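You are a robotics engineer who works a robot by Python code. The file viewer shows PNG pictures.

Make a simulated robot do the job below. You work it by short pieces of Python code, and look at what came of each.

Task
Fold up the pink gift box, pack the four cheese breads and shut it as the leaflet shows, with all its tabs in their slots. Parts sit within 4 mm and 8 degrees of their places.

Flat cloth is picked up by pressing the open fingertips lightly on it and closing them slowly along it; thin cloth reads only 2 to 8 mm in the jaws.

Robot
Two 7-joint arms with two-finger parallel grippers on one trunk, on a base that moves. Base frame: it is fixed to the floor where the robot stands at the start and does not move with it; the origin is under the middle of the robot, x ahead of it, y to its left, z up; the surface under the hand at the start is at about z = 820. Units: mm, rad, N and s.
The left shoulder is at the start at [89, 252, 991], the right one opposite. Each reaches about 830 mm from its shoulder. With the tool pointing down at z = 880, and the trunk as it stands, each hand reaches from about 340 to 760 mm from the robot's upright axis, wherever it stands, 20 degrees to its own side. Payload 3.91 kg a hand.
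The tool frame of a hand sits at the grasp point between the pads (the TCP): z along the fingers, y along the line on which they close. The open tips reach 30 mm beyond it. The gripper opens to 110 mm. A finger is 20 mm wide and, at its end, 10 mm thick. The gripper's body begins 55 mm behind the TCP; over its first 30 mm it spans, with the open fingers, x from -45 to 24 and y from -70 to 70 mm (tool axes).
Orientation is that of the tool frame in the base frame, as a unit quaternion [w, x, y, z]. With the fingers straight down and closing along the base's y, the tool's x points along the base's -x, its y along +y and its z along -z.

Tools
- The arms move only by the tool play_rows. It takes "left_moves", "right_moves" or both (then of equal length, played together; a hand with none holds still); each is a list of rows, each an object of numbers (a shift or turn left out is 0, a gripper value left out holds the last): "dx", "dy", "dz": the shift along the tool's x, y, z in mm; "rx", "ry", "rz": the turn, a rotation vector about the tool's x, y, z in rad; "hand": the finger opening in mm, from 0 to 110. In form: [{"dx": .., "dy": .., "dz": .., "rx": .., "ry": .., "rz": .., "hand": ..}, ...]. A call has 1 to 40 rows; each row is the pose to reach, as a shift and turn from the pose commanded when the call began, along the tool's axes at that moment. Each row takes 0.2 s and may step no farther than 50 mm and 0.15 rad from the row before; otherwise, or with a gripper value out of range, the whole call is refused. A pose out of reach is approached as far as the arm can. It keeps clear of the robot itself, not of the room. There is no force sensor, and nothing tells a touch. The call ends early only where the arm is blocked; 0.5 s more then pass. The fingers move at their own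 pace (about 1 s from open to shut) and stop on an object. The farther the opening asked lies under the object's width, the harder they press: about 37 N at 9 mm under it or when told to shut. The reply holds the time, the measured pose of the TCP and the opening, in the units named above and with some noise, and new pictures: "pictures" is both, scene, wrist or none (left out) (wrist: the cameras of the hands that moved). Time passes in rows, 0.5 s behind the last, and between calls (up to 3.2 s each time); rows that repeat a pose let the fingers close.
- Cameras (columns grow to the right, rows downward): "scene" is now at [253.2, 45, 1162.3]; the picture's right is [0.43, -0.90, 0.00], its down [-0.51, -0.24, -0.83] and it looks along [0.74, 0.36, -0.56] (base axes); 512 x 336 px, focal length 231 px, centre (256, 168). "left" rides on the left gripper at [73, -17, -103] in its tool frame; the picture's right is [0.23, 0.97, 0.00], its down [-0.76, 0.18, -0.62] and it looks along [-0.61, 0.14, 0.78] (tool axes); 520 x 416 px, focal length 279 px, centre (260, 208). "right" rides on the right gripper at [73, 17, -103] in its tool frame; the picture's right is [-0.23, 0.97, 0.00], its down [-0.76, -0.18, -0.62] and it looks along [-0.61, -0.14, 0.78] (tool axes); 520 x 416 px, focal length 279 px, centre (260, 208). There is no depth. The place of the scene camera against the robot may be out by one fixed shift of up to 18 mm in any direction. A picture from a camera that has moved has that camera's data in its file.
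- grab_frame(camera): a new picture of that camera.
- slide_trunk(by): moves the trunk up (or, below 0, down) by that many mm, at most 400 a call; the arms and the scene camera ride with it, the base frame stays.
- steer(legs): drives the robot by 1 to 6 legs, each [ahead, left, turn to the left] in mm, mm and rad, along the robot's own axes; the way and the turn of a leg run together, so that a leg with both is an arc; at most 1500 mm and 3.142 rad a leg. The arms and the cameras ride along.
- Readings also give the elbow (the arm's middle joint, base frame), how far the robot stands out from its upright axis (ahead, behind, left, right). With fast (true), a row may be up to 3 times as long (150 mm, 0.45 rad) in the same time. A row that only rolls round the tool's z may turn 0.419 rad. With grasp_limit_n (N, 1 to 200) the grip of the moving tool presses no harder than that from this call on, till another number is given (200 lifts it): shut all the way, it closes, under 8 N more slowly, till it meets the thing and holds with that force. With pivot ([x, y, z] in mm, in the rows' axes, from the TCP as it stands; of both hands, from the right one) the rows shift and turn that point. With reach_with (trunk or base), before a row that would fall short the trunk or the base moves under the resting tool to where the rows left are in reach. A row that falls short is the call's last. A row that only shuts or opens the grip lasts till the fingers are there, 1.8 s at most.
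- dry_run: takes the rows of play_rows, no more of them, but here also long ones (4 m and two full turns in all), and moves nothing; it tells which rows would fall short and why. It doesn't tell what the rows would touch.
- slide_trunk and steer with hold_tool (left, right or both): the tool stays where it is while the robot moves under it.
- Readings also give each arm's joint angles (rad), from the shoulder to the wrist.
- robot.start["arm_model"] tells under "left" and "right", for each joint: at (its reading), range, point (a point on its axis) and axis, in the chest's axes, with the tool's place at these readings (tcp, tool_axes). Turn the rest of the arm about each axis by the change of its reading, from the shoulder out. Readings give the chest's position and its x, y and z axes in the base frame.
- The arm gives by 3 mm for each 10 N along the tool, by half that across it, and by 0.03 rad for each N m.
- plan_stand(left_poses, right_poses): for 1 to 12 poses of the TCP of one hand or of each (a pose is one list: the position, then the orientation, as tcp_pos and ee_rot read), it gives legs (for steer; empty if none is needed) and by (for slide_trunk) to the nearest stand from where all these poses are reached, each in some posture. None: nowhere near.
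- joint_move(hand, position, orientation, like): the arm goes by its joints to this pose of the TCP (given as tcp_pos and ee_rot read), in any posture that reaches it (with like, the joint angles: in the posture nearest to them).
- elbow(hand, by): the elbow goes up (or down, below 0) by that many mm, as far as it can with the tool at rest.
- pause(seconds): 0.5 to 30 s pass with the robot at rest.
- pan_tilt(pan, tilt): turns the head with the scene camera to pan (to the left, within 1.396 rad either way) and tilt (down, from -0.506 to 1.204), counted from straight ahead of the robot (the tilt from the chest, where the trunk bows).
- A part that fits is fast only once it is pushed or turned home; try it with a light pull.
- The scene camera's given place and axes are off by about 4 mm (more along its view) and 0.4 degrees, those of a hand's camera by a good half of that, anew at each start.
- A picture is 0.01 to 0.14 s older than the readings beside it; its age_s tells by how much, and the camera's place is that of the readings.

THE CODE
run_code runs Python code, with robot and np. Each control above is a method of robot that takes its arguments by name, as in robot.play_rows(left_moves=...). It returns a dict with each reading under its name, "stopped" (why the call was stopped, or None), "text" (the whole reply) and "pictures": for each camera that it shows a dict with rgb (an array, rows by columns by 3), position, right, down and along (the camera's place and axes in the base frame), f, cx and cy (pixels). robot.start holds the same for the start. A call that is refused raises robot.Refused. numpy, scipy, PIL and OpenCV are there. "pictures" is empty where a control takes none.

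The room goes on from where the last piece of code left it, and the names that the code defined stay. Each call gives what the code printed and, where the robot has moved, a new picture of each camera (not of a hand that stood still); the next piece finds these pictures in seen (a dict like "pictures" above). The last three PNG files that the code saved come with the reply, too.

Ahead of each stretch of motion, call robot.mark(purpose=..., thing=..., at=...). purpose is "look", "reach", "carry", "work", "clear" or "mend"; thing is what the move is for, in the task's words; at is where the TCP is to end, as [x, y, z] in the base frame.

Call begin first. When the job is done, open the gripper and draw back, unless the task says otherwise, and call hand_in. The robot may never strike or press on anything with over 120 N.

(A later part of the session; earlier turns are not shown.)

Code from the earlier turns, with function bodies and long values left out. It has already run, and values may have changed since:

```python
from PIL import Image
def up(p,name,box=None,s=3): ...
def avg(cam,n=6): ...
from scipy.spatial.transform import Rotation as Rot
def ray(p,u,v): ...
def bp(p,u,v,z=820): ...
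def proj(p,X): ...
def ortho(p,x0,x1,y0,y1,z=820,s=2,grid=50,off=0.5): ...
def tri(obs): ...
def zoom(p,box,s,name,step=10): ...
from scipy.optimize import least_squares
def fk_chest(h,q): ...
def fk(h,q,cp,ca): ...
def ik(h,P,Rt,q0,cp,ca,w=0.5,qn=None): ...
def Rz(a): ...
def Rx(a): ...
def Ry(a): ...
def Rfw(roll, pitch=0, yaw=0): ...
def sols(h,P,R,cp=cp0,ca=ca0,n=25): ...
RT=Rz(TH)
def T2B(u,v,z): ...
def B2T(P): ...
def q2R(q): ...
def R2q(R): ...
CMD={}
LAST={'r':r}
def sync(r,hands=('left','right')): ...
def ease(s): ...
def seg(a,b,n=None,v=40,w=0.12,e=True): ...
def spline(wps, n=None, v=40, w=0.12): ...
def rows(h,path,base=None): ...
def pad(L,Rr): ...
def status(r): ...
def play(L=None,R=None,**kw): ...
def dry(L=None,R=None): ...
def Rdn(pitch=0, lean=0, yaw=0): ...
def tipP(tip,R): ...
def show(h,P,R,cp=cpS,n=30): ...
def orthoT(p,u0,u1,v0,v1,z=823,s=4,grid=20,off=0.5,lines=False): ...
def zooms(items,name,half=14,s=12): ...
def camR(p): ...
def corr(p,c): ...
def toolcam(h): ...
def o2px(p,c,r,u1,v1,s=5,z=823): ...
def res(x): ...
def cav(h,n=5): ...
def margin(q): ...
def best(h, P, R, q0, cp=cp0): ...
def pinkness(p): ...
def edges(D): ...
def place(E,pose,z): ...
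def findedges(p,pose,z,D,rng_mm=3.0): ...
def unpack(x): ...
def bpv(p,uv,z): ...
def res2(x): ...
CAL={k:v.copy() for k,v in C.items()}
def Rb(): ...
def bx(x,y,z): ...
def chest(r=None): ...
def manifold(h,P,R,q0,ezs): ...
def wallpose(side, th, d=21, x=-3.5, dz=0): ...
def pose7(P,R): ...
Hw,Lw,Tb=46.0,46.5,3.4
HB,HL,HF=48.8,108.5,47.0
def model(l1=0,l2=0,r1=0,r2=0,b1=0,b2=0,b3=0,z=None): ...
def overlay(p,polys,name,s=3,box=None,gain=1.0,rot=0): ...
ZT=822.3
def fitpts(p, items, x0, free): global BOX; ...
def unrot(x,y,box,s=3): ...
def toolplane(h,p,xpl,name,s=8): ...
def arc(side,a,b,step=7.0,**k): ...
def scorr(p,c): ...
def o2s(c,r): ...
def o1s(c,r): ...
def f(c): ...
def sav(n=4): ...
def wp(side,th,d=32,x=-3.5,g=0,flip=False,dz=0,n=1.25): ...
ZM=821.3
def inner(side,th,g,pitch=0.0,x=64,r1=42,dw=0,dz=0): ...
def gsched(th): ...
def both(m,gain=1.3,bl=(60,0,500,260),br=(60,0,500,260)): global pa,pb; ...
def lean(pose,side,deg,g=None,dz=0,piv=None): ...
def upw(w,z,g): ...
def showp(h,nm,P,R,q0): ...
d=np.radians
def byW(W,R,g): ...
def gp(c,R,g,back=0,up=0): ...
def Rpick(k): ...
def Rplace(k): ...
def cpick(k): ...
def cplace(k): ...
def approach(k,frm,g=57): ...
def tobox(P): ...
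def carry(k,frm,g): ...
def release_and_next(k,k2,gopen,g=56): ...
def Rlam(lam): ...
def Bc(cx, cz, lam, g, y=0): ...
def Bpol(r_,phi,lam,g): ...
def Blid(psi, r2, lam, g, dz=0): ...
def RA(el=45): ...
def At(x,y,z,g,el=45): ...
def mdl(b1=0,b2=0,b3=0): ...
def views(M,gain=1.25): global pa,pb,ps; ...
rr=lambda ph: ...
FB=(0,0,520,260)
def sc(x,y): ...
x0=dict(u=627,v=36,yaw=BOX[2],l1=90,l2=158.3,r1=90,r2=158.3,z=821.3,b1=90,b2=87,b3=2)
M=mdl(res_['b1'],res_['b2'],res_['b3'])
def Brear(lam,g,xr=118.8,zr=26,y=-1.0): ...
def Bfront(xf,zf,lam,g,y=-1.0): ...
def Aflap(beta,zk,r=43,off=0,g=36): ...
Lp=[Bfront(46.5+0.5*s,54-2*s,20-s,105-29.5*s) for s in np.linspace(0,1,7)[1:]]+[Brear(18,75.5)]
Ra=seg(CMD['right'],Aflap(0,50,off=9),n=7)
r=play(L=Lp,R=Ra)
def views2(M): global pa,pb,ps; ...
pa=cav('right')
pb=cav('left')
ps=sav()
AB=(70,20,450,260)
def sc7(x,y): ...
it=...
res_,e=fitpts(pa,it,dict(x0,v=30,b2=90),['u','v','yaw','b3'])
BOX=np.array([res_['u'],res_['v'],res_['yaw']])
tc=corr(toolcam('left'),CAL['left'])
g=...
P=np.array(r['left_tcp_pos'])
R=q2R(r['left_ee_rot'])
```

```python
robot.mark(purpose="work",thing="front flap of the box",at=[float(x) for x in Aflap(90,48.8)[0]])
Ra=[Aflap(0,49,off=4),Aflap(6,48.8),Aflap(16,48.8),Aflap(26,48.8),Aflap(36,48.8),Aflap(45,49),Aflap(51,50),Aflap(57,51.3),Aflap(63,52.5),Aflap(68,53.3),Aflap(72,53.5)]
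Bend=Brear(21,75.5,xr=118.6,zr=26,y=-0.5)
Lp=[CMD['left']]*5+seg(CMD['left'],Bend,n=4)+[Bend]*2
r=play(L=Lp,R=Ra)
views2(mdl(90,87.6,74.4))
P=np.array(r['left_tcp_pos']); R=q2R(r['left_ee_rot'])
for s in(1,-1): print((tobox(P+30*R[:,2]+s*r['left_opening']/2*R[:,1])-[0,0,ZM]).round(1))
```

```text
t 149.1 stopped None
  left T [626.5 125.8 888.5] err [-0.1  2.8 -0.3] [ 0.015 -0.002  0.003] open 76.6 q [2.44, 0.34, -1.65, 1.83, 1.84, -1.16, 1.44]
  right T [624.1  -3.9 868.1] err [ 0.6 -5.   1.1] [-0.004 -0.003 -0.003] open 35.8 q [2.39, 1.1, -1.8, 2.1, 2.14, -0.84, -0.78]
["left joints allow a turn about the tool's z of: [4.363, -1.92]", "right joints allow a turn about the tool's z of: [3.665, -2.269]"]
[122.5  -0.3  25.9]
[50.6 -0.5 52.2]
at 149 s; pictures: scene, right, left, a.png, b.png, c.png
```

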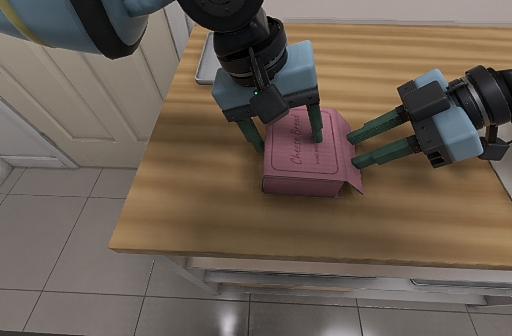

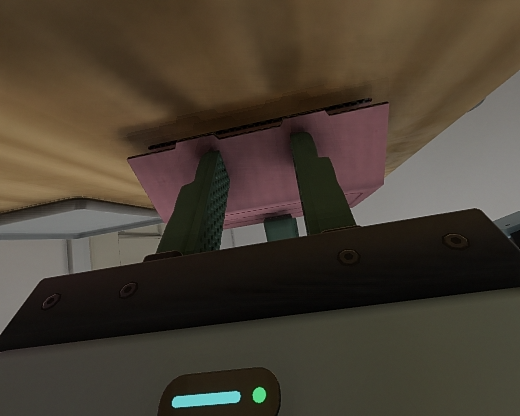

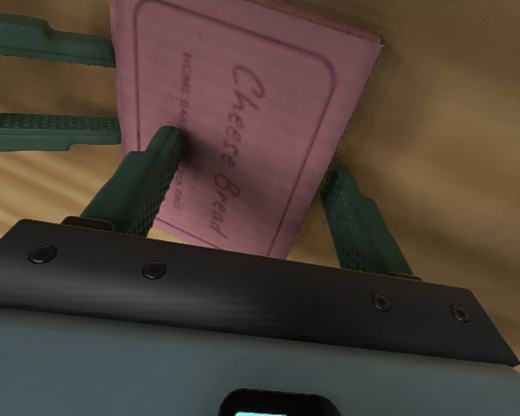

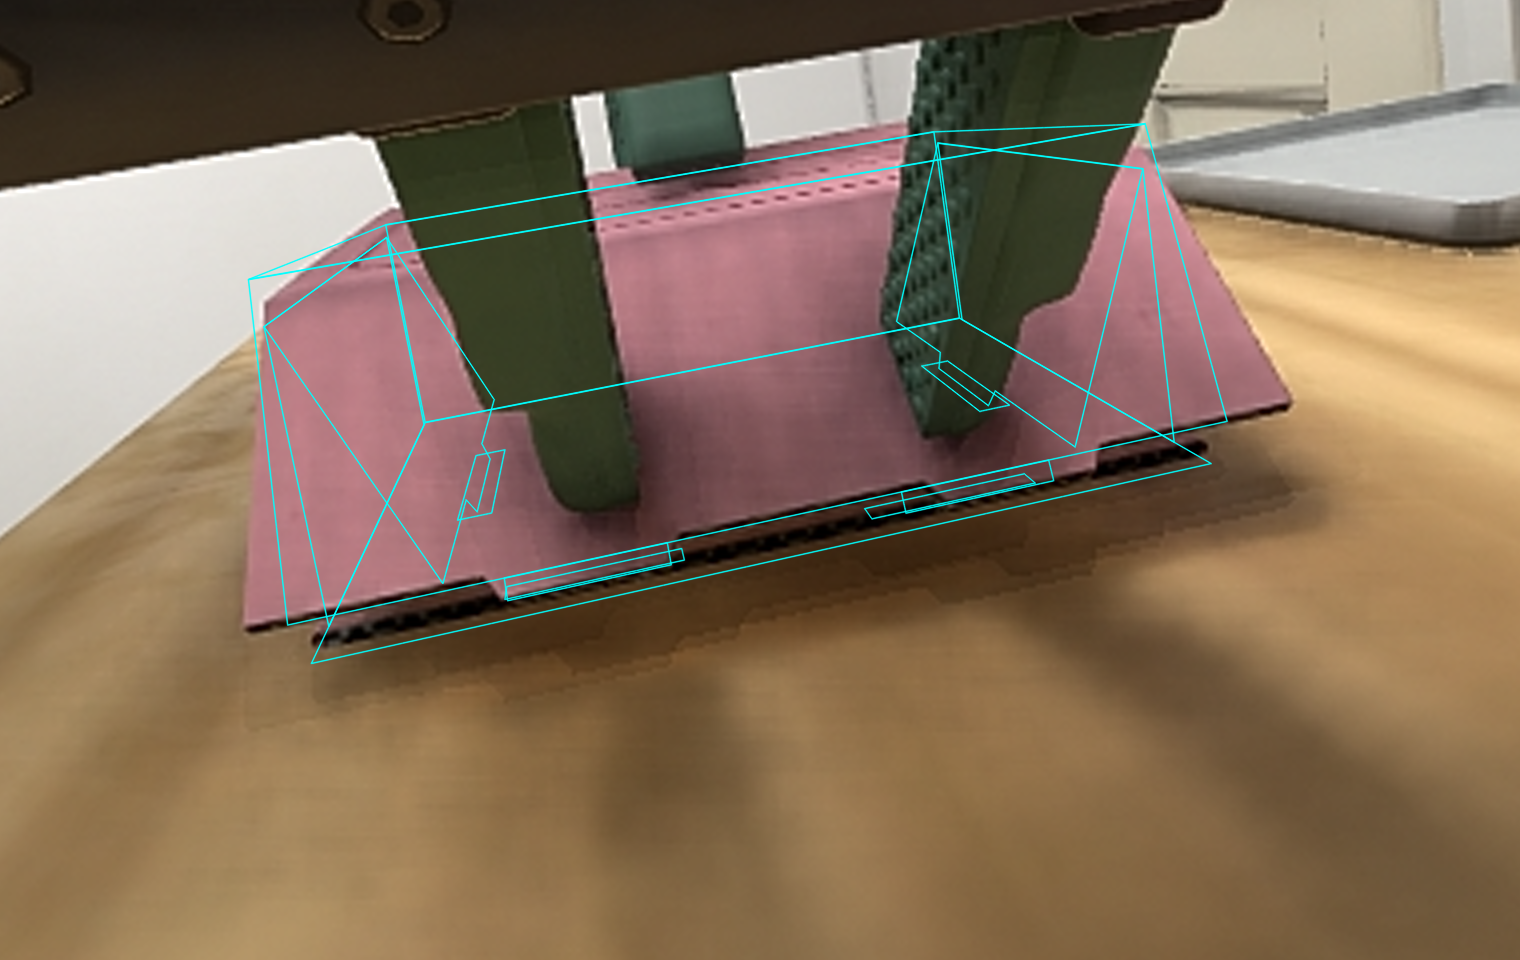

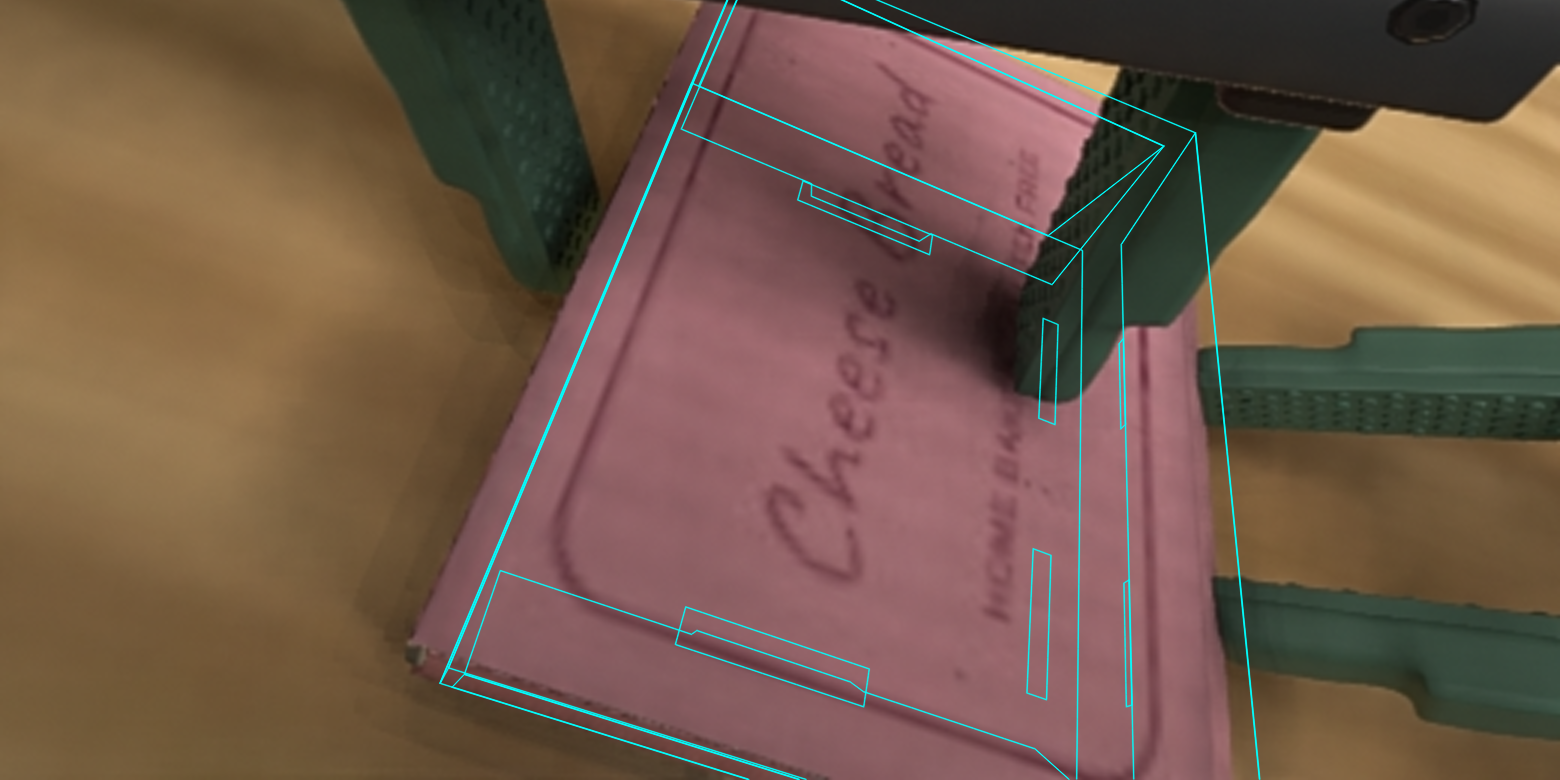

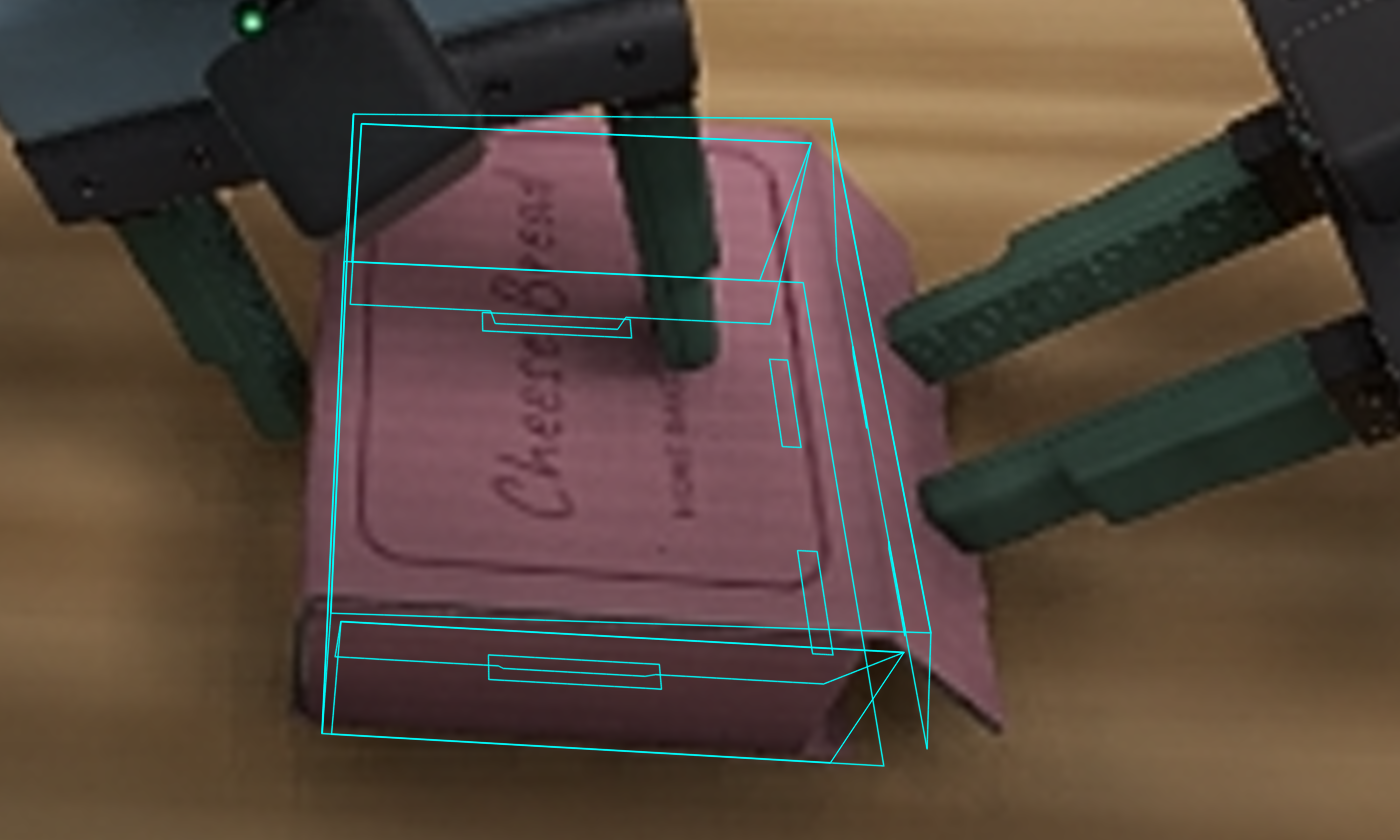

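```python
r=robot.pause(seconds=0.5); status(r)
pa=cav('right'); pb=cav('left'); ps=sav()
Image.fromarray(np.rot90(np.asarray(up(dict(rgb=(pa['rgb']*1.6).clip(0,255)),'a.png',(70,20,450,260),4)),2)).save('a.png')
up(ps,'c.png',(220,90,420,210),7)
```

```text
t 149.6 stopped None
  left T [626.4 125.9 888.5] err [-0.2  2.8 -0.3] [ 0.015 -0.002  0.003] open 76.5 q [2.44, 0.34, -1.65, 1.83, 1.84, -1.17, 1.44]
  right T [624.1  -3.8 868.2] err [ 0.5 -4.8  1.2] [-0.004 -0.003 -0.003] open 35.8 q [2.39, 1.1, -1.8, 2.1, 2.14, -0.84, -0.78]
at 150 s; pictures: scene, a.png, c.png
```

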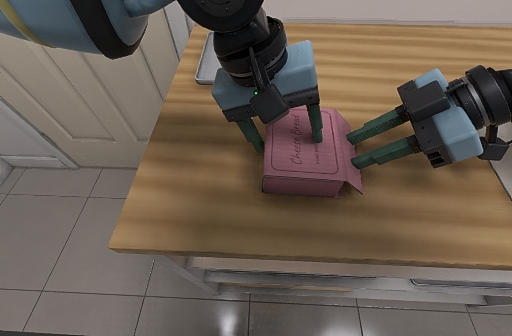

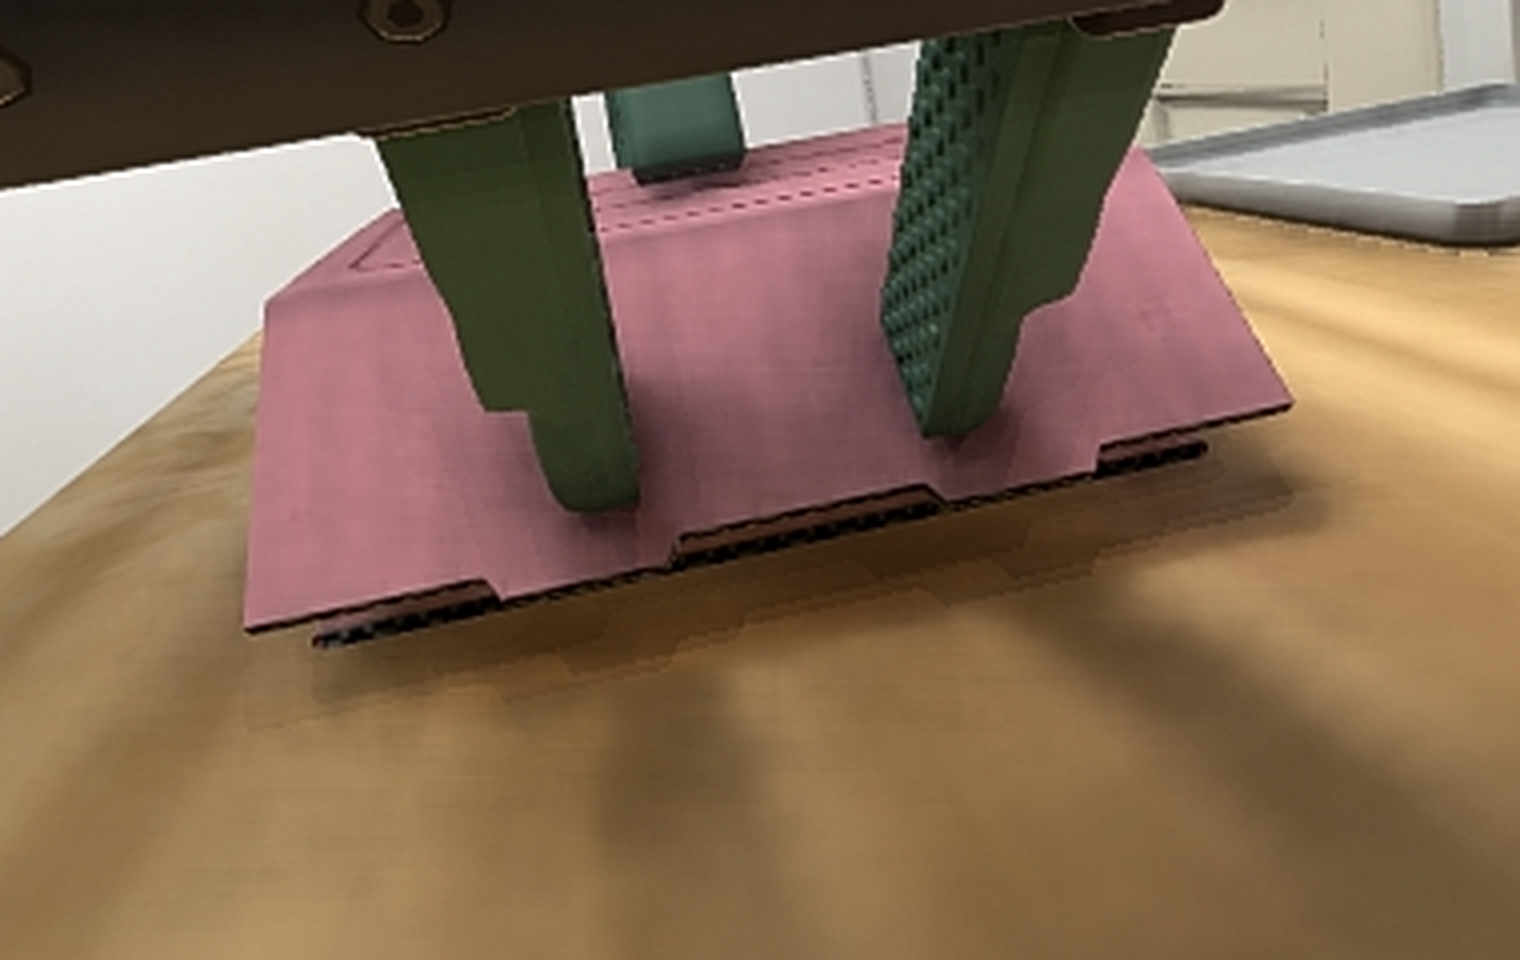

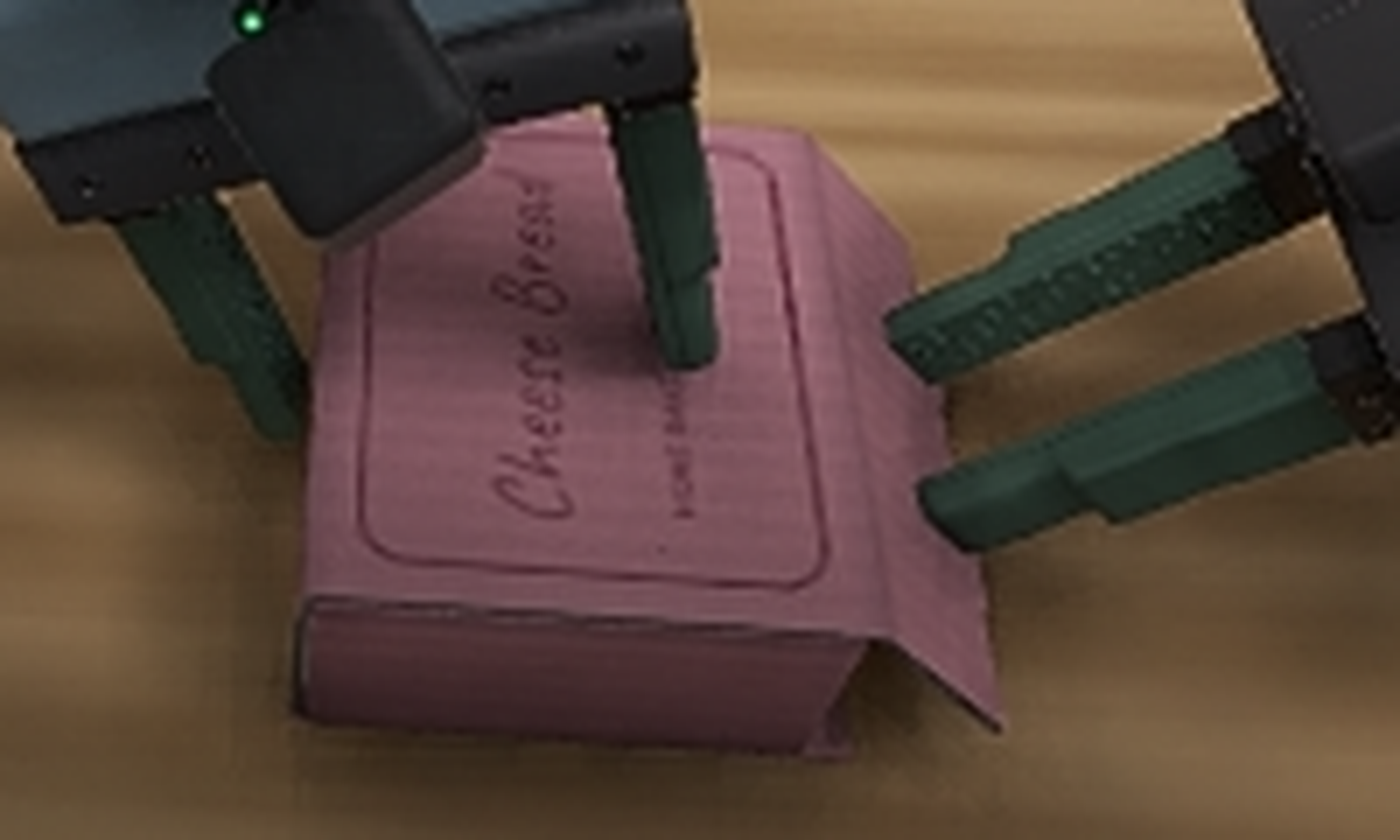

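```python
print(FB, AB)
B0=BOX.copy()
BOX=np.array([624.16,34.8,1.55])
views2(mdl(90,90,50))
BOX=B0
```

```text
(0, 0, 520, 260) (70, 20, 450, 260)
at 150 s; pictures: a.png, b.png, c.png
```

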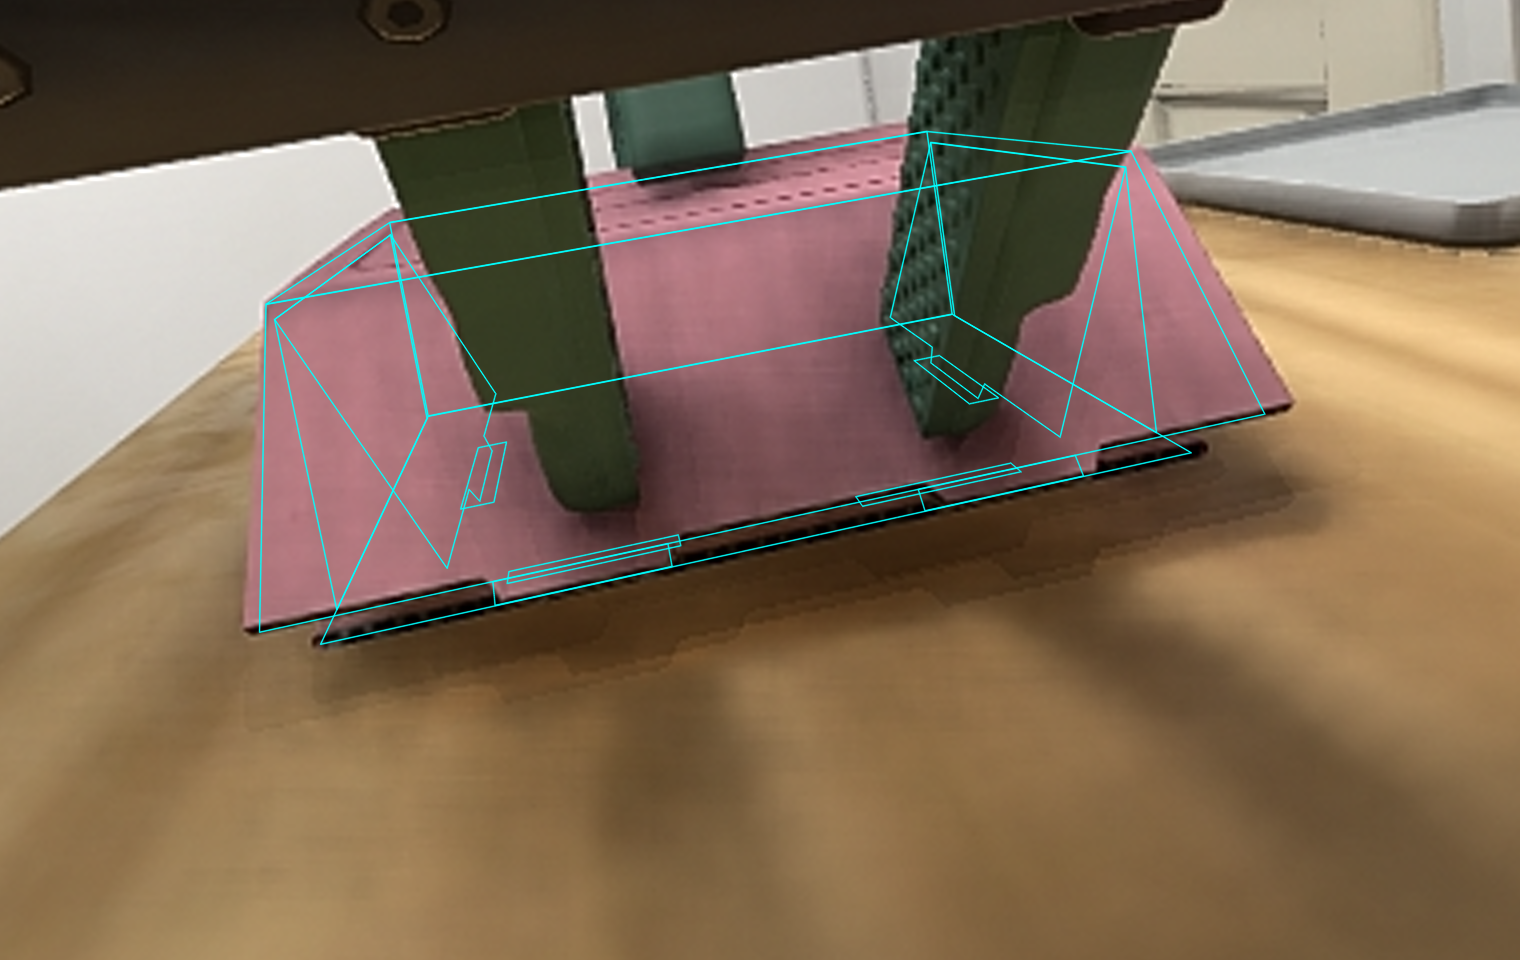

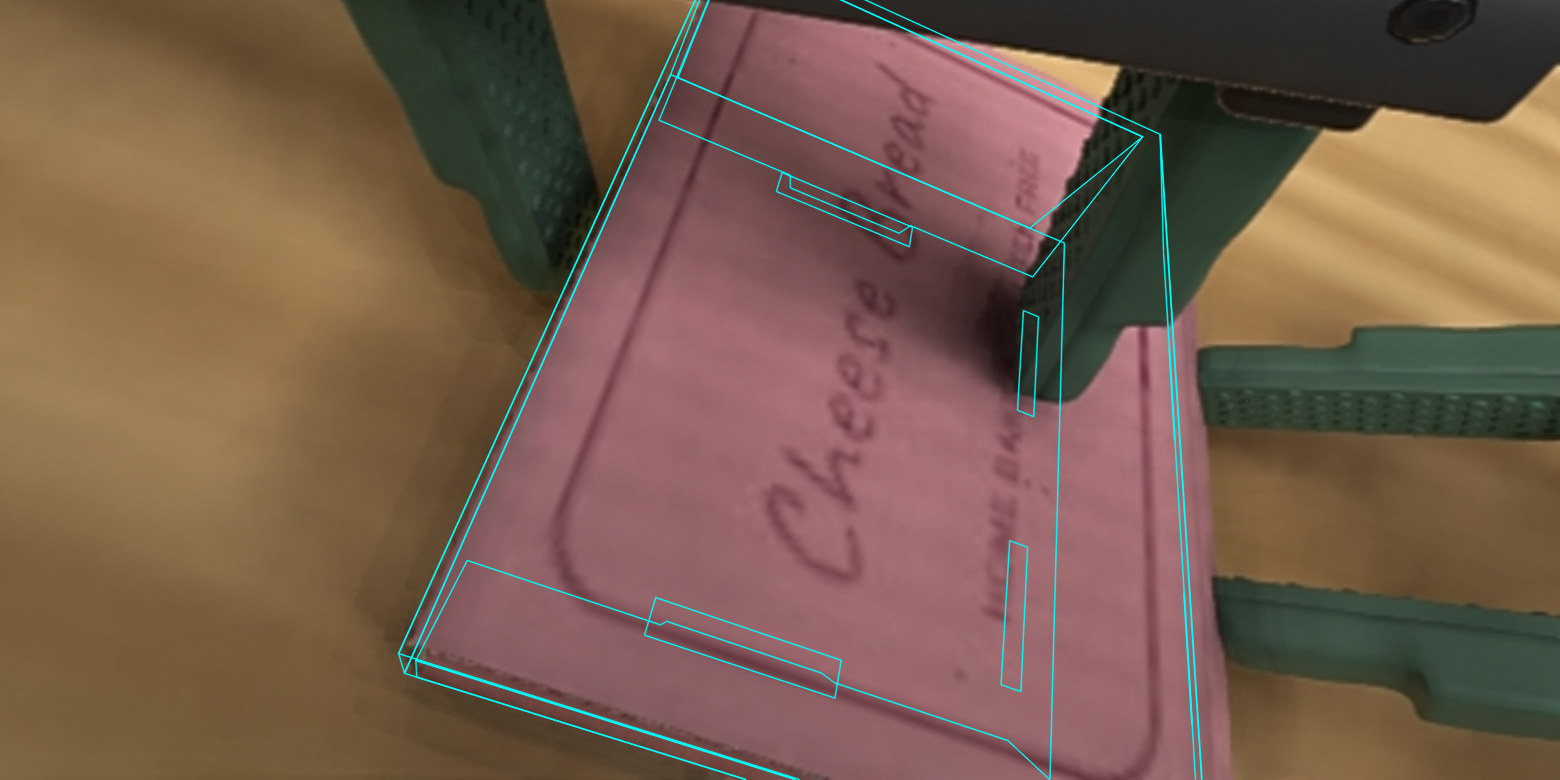

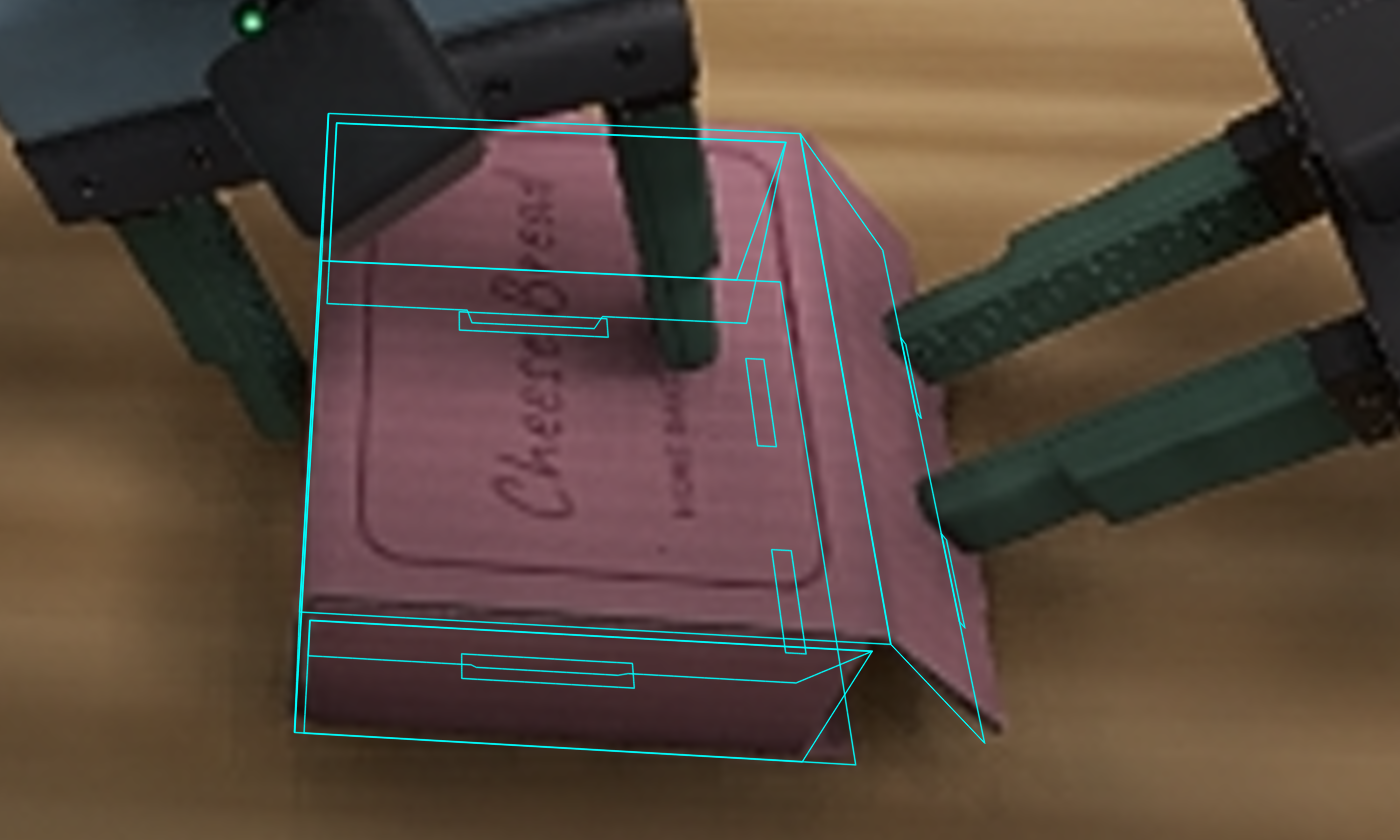

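```python
overlay(pa,[],'a.png',rot=2,s=4,box=(70,20,450,260),gain=1.6); overlay(pb,[],'b.png',rot=2,s=3,box=(0,0,520,416),gain=1.3); overlay(ps,[],'c.png',s=10,box=(240,95,400,205),gain=1.8)
print(HB,HL,HF,Hw,Lw,Tb,ZM,ZT)
```

```text
48.8 108.5 47.0 46.0 46.5 3.4 821.3 822.3
at 150 s; pictures: a.png, b.png, c.png
```

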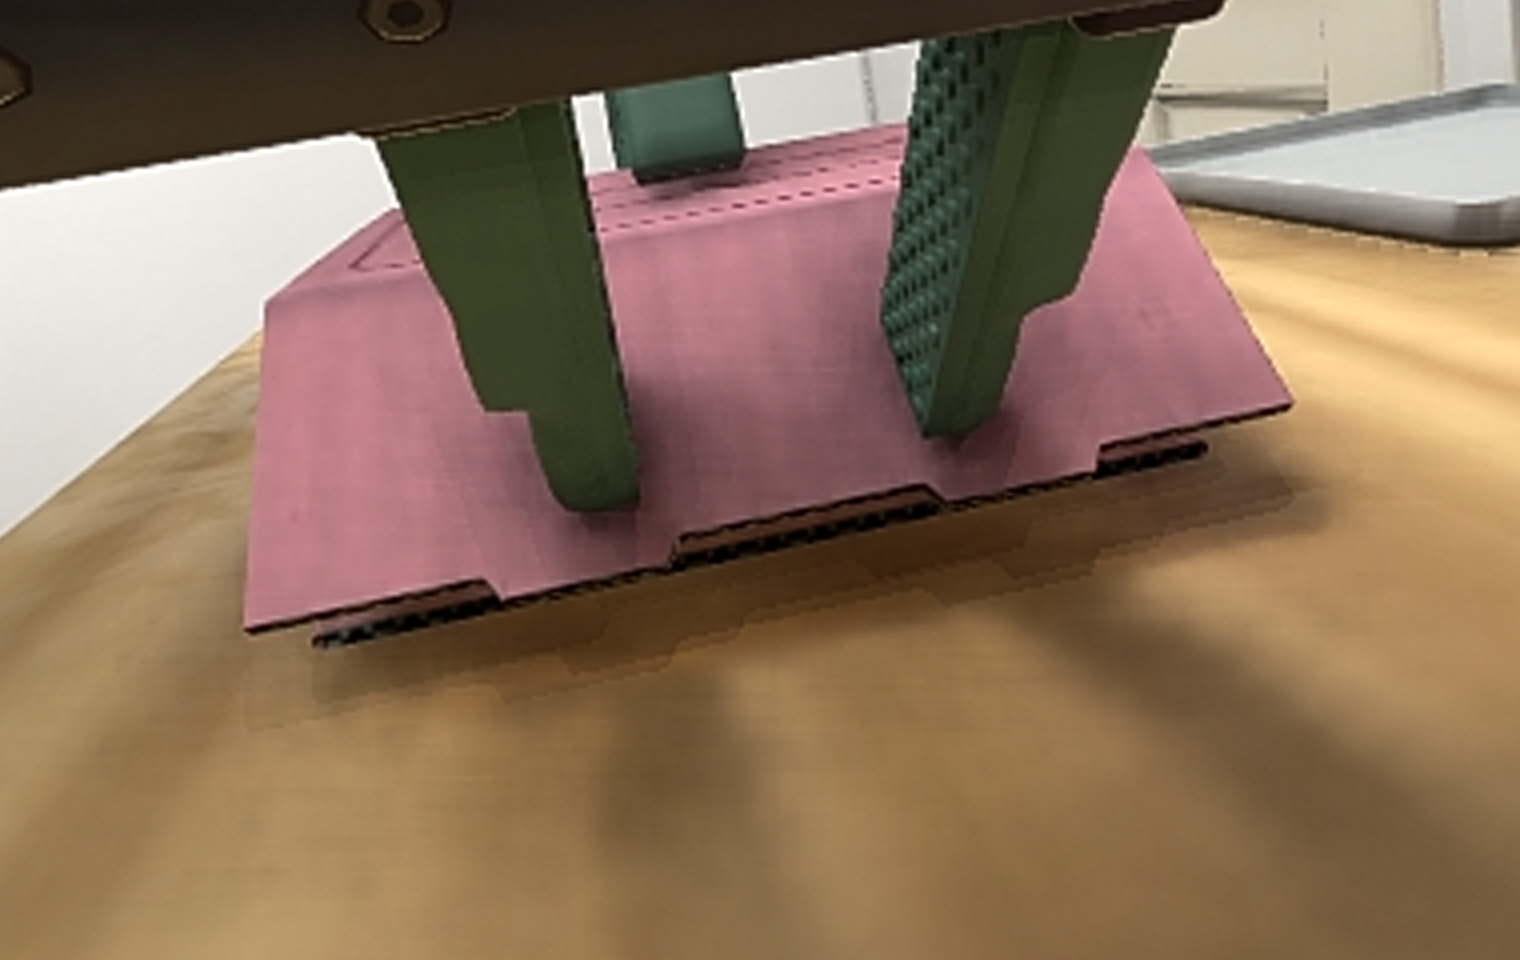

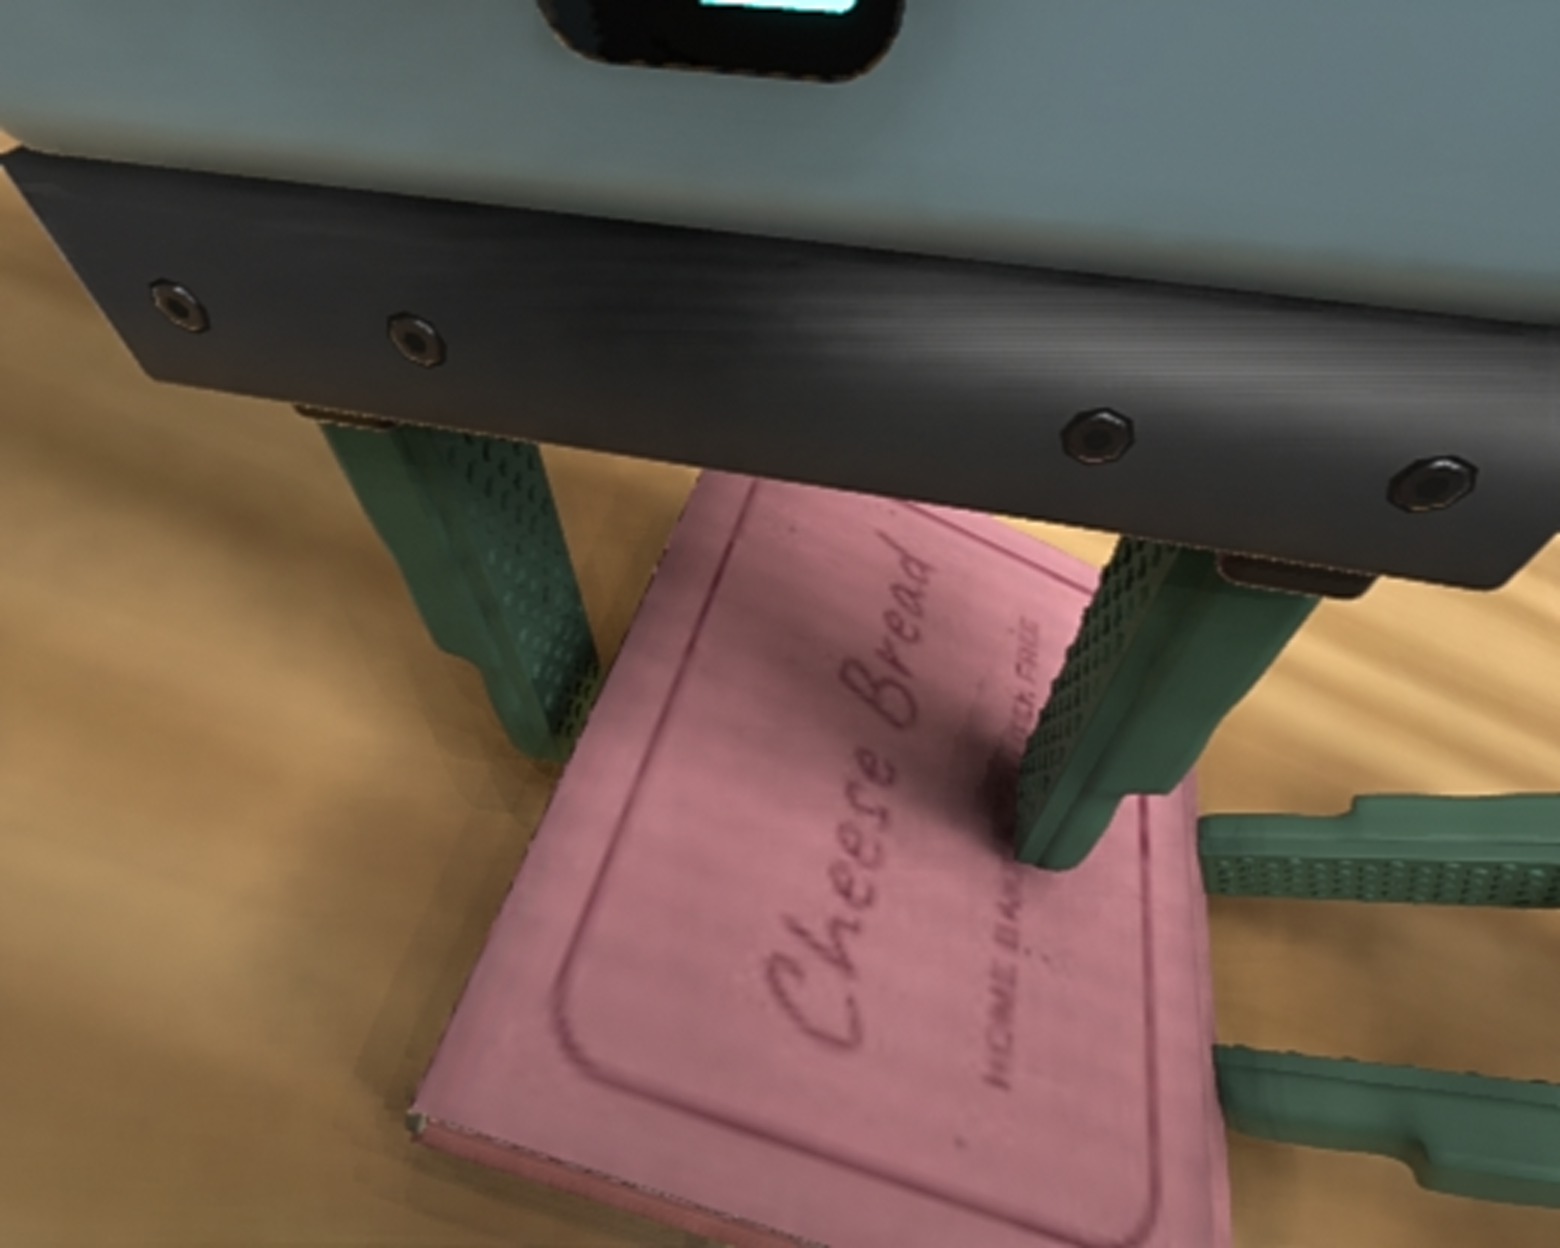

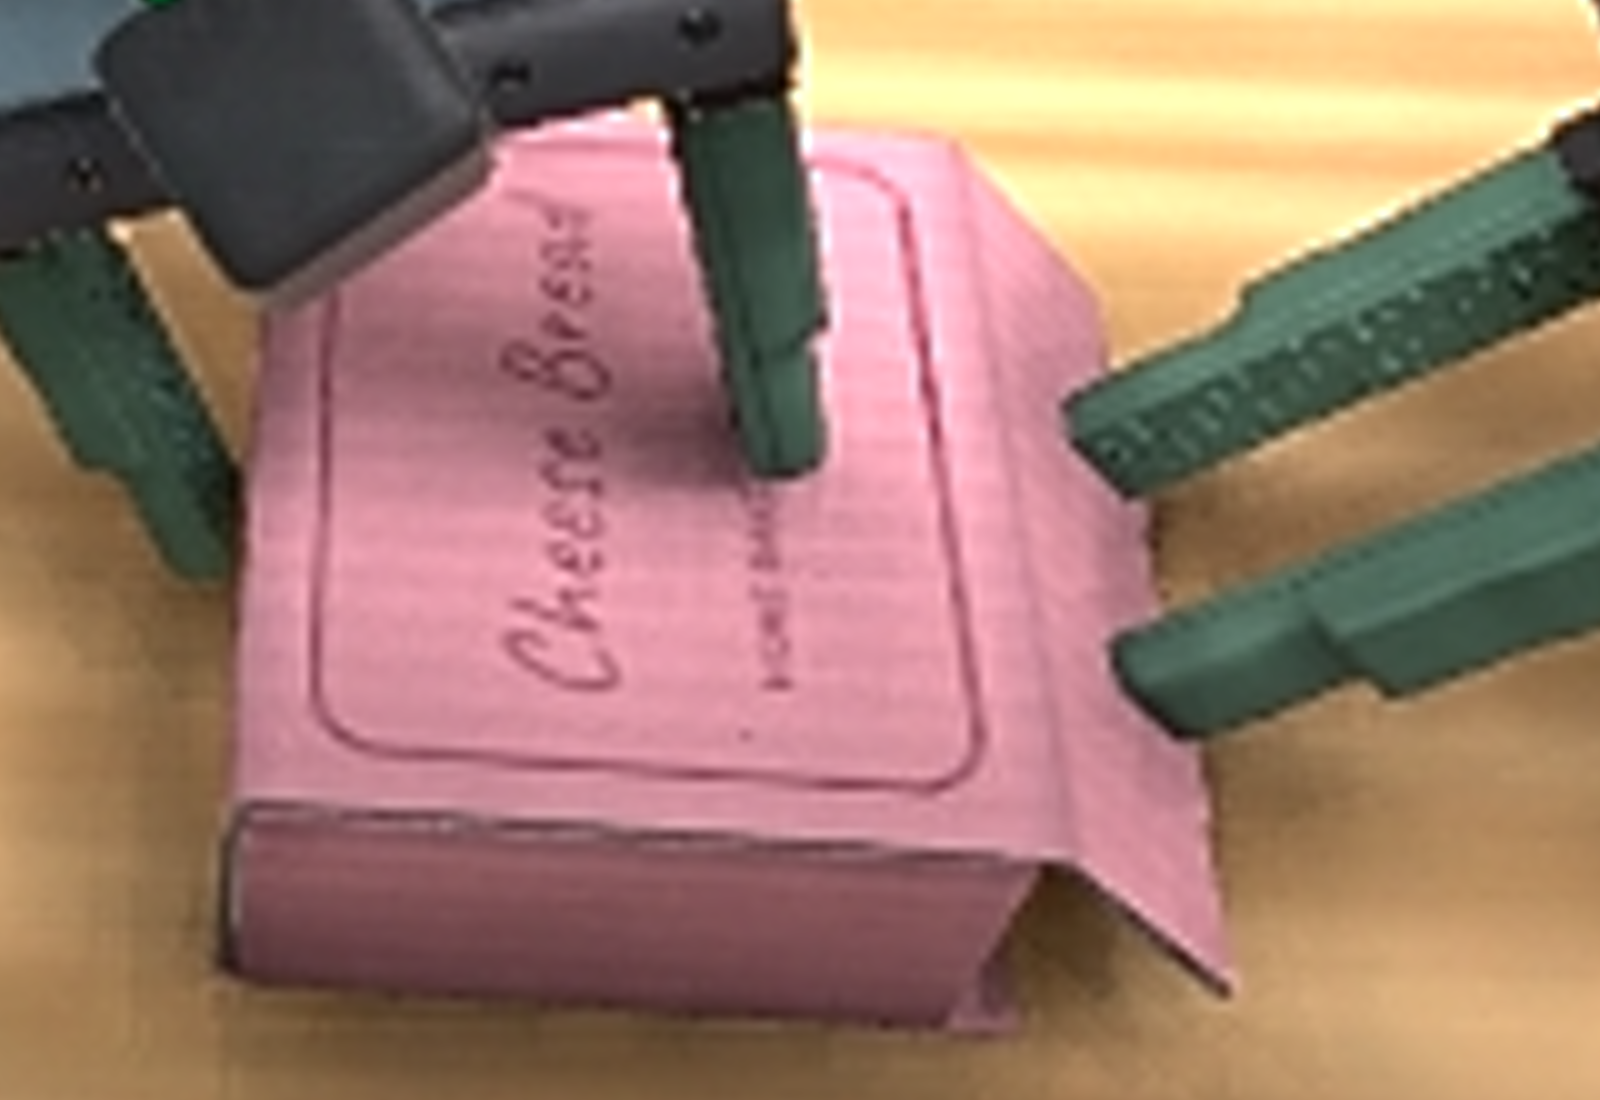

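```python
def side(prm):
    # returns dict of named 3D points (base) ; prm: u,v,yaw,pit,dz,b1,b2,b3
    u,v,yaw,pit,dz,b1,b2,b3=[prm[k] for k in('u','v','yaw','pit','dz','b1','b2','b3')]
    Rr=RT@Rz(yaw); O=T2B(u,v,0)+np.array([0,0,ZM+dz]); c,s=np.cos(d(pit)),np.sin(d(pit))
    def W(x,y,z): return O+Rr@np.array([c*x-s*z,y,s*x+c*z])
    pts={}; x,z,a=117,0,0; ch=[(0,0),(117,0)]
    for Ln,b in((HB,b1),(HL,b2),(HF,b3)):
        a+=d(b); x,z=x+Ln*np.cos(a),z+Ln*np.sin(a); ch.append((x,z))
    ch.append((x+3*np.cos(a),z+3*np.sin(a)))
    for nm,(x,z) in zip(('F','B','R','K','E','T'),ch):
        w=68 if nm!='T' else 39.5
        pts[nm+'+']=W(x,w,z); pts[nm+'-']=W(x,-w,z)
    pts['T+i']=W(ch[5][0],17,ch[5][1]); pts['T-i']=W(ch[5][0],-17,ch[5][1])
    pts['Wt+']=W(11,69,46); pts['Wb+']=W(11,69,1.2)
    return pts,ch
def fit2(items,p0,free,prior={}):
    def f(x):
        q=dict(p0); q.update(zip(free,x)); pts,_=side(q)
        r=[(proj(pic,pts[n])-uv)*w for n,uv,pic,w in items]
        return np.concatenate(r+[[(q[k]-m)/s for k,(m,s) in prior.items()]])
    s=least_squares(f,[p0[k] for k in free],x_scale='jac'); q=dict(p0); q.update(zip(free,map(float,s.x)))
    return q,s.fun
ua=lambda x,y: unrot(x,y,AB,4)
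ub=lambda x,y: unrot(x,y,(0,0,520,416),3)
us=lambda x,y: np.array([240+x/10,95+y/10])
it=[('F+',ua(314,641),pa,1),('F-',ua(1206,448),pa,1),('E+',ua(246,630),pa,1),('E-',ua(1291,406),pa,1),('K+',ua(268,305),pa,.7),('K-',ua(1136,151),pa,.7),('R+',ua(388,214),pa,.7),
('B+',us(228,968),ps,1),('R+',us(238,812),ps,1),('K+',us(1072,858),ps,1),('E+',us(1228,990),ps,1),('F+',us(1018,1028),ps,1),('K-',us(955,142),ps,1),('E-',us(1098,298),ps,1),('Wt+',us(1042,868),ps,1),('Wb+',us(948,1025),ps,1),('R+',ub(418,1115),pb,.7)]
p0=dict(u=624,v=34,yaw=1.55,pit=1,dz=0,b1=90,b2=90,b3=48)
q,res=fit2(it,p0,['u','v','yaw','pit','b1','b2','b3']); print({k:round(v,3) for k,v in q.items()}); print([(i[0],res[2*k:2*k+2].round(1).tolist()) for k,i in enumerate(it)]); print(np.round(side(q)[1],1))
q2,res=fit2(it[:7],p0,['u','v','yaw','b1','b2','b3'],{}); print({k:round(v,3) for k,v in q2.items()},res.round(1)); print(np.round(side(q2)[1],1))
q3,res=fit2(it[7:16],p0,['u','v','yaw','pit','b1','b2','b3'],{}); print({k:round(v,3) for k,v in q3.items()},res.round(1)); print(np.round(side(q3)[1],1))
r=LAST['r']
for h in ('left','right'):
    P=np.array(r[h+'_tcp_pos']); R=q2R(r[h+'_ee_rot']); g=r[h+'_opening']
    B0=BOX.copy(); BOX=np.array([q['u'],q['v'],q['yaw']])
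    if h=='left':
        print('rear edge',(tobox(P+30*R[:,2]+g/2*R[:,1])-[0,0,ZM]).round(1),'front edge',(tobox(P+30*R[:,2]-g/2*R[:,1])-[0,0,ZM]).round(1))
    else:
        print('tip corners',[(tobox(P+30*R[:,2]+s*9.65*R[:,0])-[0,0,ZM]).round(1) for s in(1,-1)])
    BOX=B0
```

```text
{'u': 624.738, 'v': 34.195, 'yaw': 1.544, 'pit': 0.973, 'dz': 0, 'b1': 90.48, 'b2': 89.64, 'b3': 44.181}
[('F+', [-2.6, -0.7]), ('F-', [2.0, -1.5]), ('E+', [-0.7, 0.3]), ('E-', [0.6, -0.1]), ('K+', [0.0, -0.2]), ('K-', [-1.0, -0.1]), ('R+', [-0.8, -0.0]), ('B+', [-0.5, 1.4]), ('R+', [0.2, -0.3]), ('K+', [1.1, 0.9]), ('E+', [1.6, 1.2]), ('F+', [0.5, 1.1]), ('K-', [0.1, -0.3]), ('E-', [-0.3, -0.1]), ('Wt+', [1.2, 1.4]), ('Wb+', [0.2, 1.1]), ('R+', [0.3, 0.8])]
[[  0.    0. ]
 [117.    0. ]
 [116.6  48.8]
 [  8.1  48.6]
 [-25.5  15.7]
 [-27.7  13.6]]
{'u': 624.543, 'v': 33.441, 'yaw': 1.545, 'pit': 1, 'dz': 0, 'b1': 89.847, 'b2': 90.292, 'b3': 43.686} [-2.  -1.5  1.7 -1.9  0.1  0.2  0.4  0.1  0.3 -0.3 -0.9 -0.2 -0.5 -0.1]
[[  0.    0. ]
 [117.    0. ]
 [117.1  48.8]
 [  8.6  48.5]
 [-25.3  16. ]
 [-27.4  13.9]]
{'u': 626.924, 'v': 33.249, 'yaw': 1.534, 'pit': -1.123, 'dz': 0, 'b1': 91.711, 'b2': 89.268, 'b3': 45.477} [-0.3  0.8 -0.1 -0.8 -0.1  0.1  0.4  0.6  0.5 -0.3  0.2 -0.3 -0.3 -0.1 -0.3 -0.   0.1 -0.2]
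[[  0.    0. ]
 [117.    0. ]
 [115.5  48.8]
 [  7.1  46.9]
 [-25.3  12.9]
 [-27.4  10.7]]
rear edge [117.3   0.9  25.9] front edge [45.4  0.4 52.2]
tip corners [array([-23.7,  -0.4,  18.8]), array([-10. ,  -0.3,  32.4])]
at 150 s; pictures: none, as the robot has not moved
```

```python
BOX=np.array([624.7,34.0,1.544])
def Aup(x,z,g=36,y=-0.4): return At(x-6.82,y,z-6.82,g)
def rep(r=None):
    r=r or LAST['r']
    for h in ('left','right'):
        for nm,(P,R,g) in (('act',(np.array(r[h+'_tcp_pos']),q2R(r[h+'_ee_rot']),r[h+'_opening'])),('cmd',CMD[h])):
            if h=='left': print(nm,'B rear',(tobox(P+30*R[:,2]+g/2*R[:,1])-[0,0,ZM]).round(1),'front',(tobox(P+30*R[:,2]-g/2*R[:,1])-[0,0,ZM]).round(1),g)
            else: print(nm,'A lower/upper',[(tobox(P+30*R[:,2]+s*9.65*R[:,0])-[0,0,ZM]).round(1) for s in(1,-1)])
rep()
tg=Aup(-3.6,26.3)
print(Rot.from_matrix(CMD['right'][1].T@tg[1]).as_rotvec(), tg[0]-CMD['right'][0])
robot.mark(purpose='work',thing='front flap of the gift box',at=tg[0].tolist())
r=play(R=seg(CMD['right'],tg,n=4))
rep()
def look(M=[]):
    global pa,pb,ps
    pa=cav('right'); pb=cav('left'); ps=sav()
    overlay(pa,M,'a.png',rot=2,s=4,box=(70,20,450,260),gain=1.6); overlay(pb,M,'b.png',rot=2,s=3,box=FB,gain=1.3); overlay(ps,M,'c.png',s=10,box=(240,95,400,205),gain=1.8)
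look()
```

```text
act B rear [117.5   0.9  25.9] front [45.6  0.3 52.2] 76.5
cmd B rear [113.6   0.6  26. ] front [43.1  0.2 53.1] 75.5
act A lower/upper [array([-23.5,  -0.4,  18.8]), array([-9.8, -0.3, 32.4])]
cmd A lower/upper [array([-18.6,   0.3,  17.7]), array([-4.9,  0.4, 31.3])]
[0.00424264 0.         0.00424264] [ 0.42210627  1.41830629 -5.04271681]
t 150.6 stopped None
  left T [626.3 126.  888.8] err [-0.3  2.9 -0. ] [ 0.013 -0.001  0.003] open 76.4 q [2.44, 0.34, -1.65, 1.83, 1.84, -1.16, 1.44]
  right T [624.6  -0.4 864.7] err [ 0.3 -2.8  2.7] [ 0.002 -0.007  0.003] open 35.8 q [2.38, 1.09, -1.8, 2.1, 2.13, -0.83, -0.78]
["right joints allow a turn about the tool's z of: [4.189, -2.269]"]
act B rear [117.4   1.   26.1] front [45.8  0.4 52.6] 76.4
cmd B rear [113.6   0.6  26. ] front [43.1  0.2 53.1] 75.5
act A lower/upper [array([-20. ,  -0.9,  15.4]), array([-6.4, -0.8, 29.1])]
cmd A lower/upper [array([-17.2,  -0.4,  12.7]), array([-3.6, -0.4, 26.3])]
at 151 s; pictures: scene, right, a.png, b.png, c.png
```

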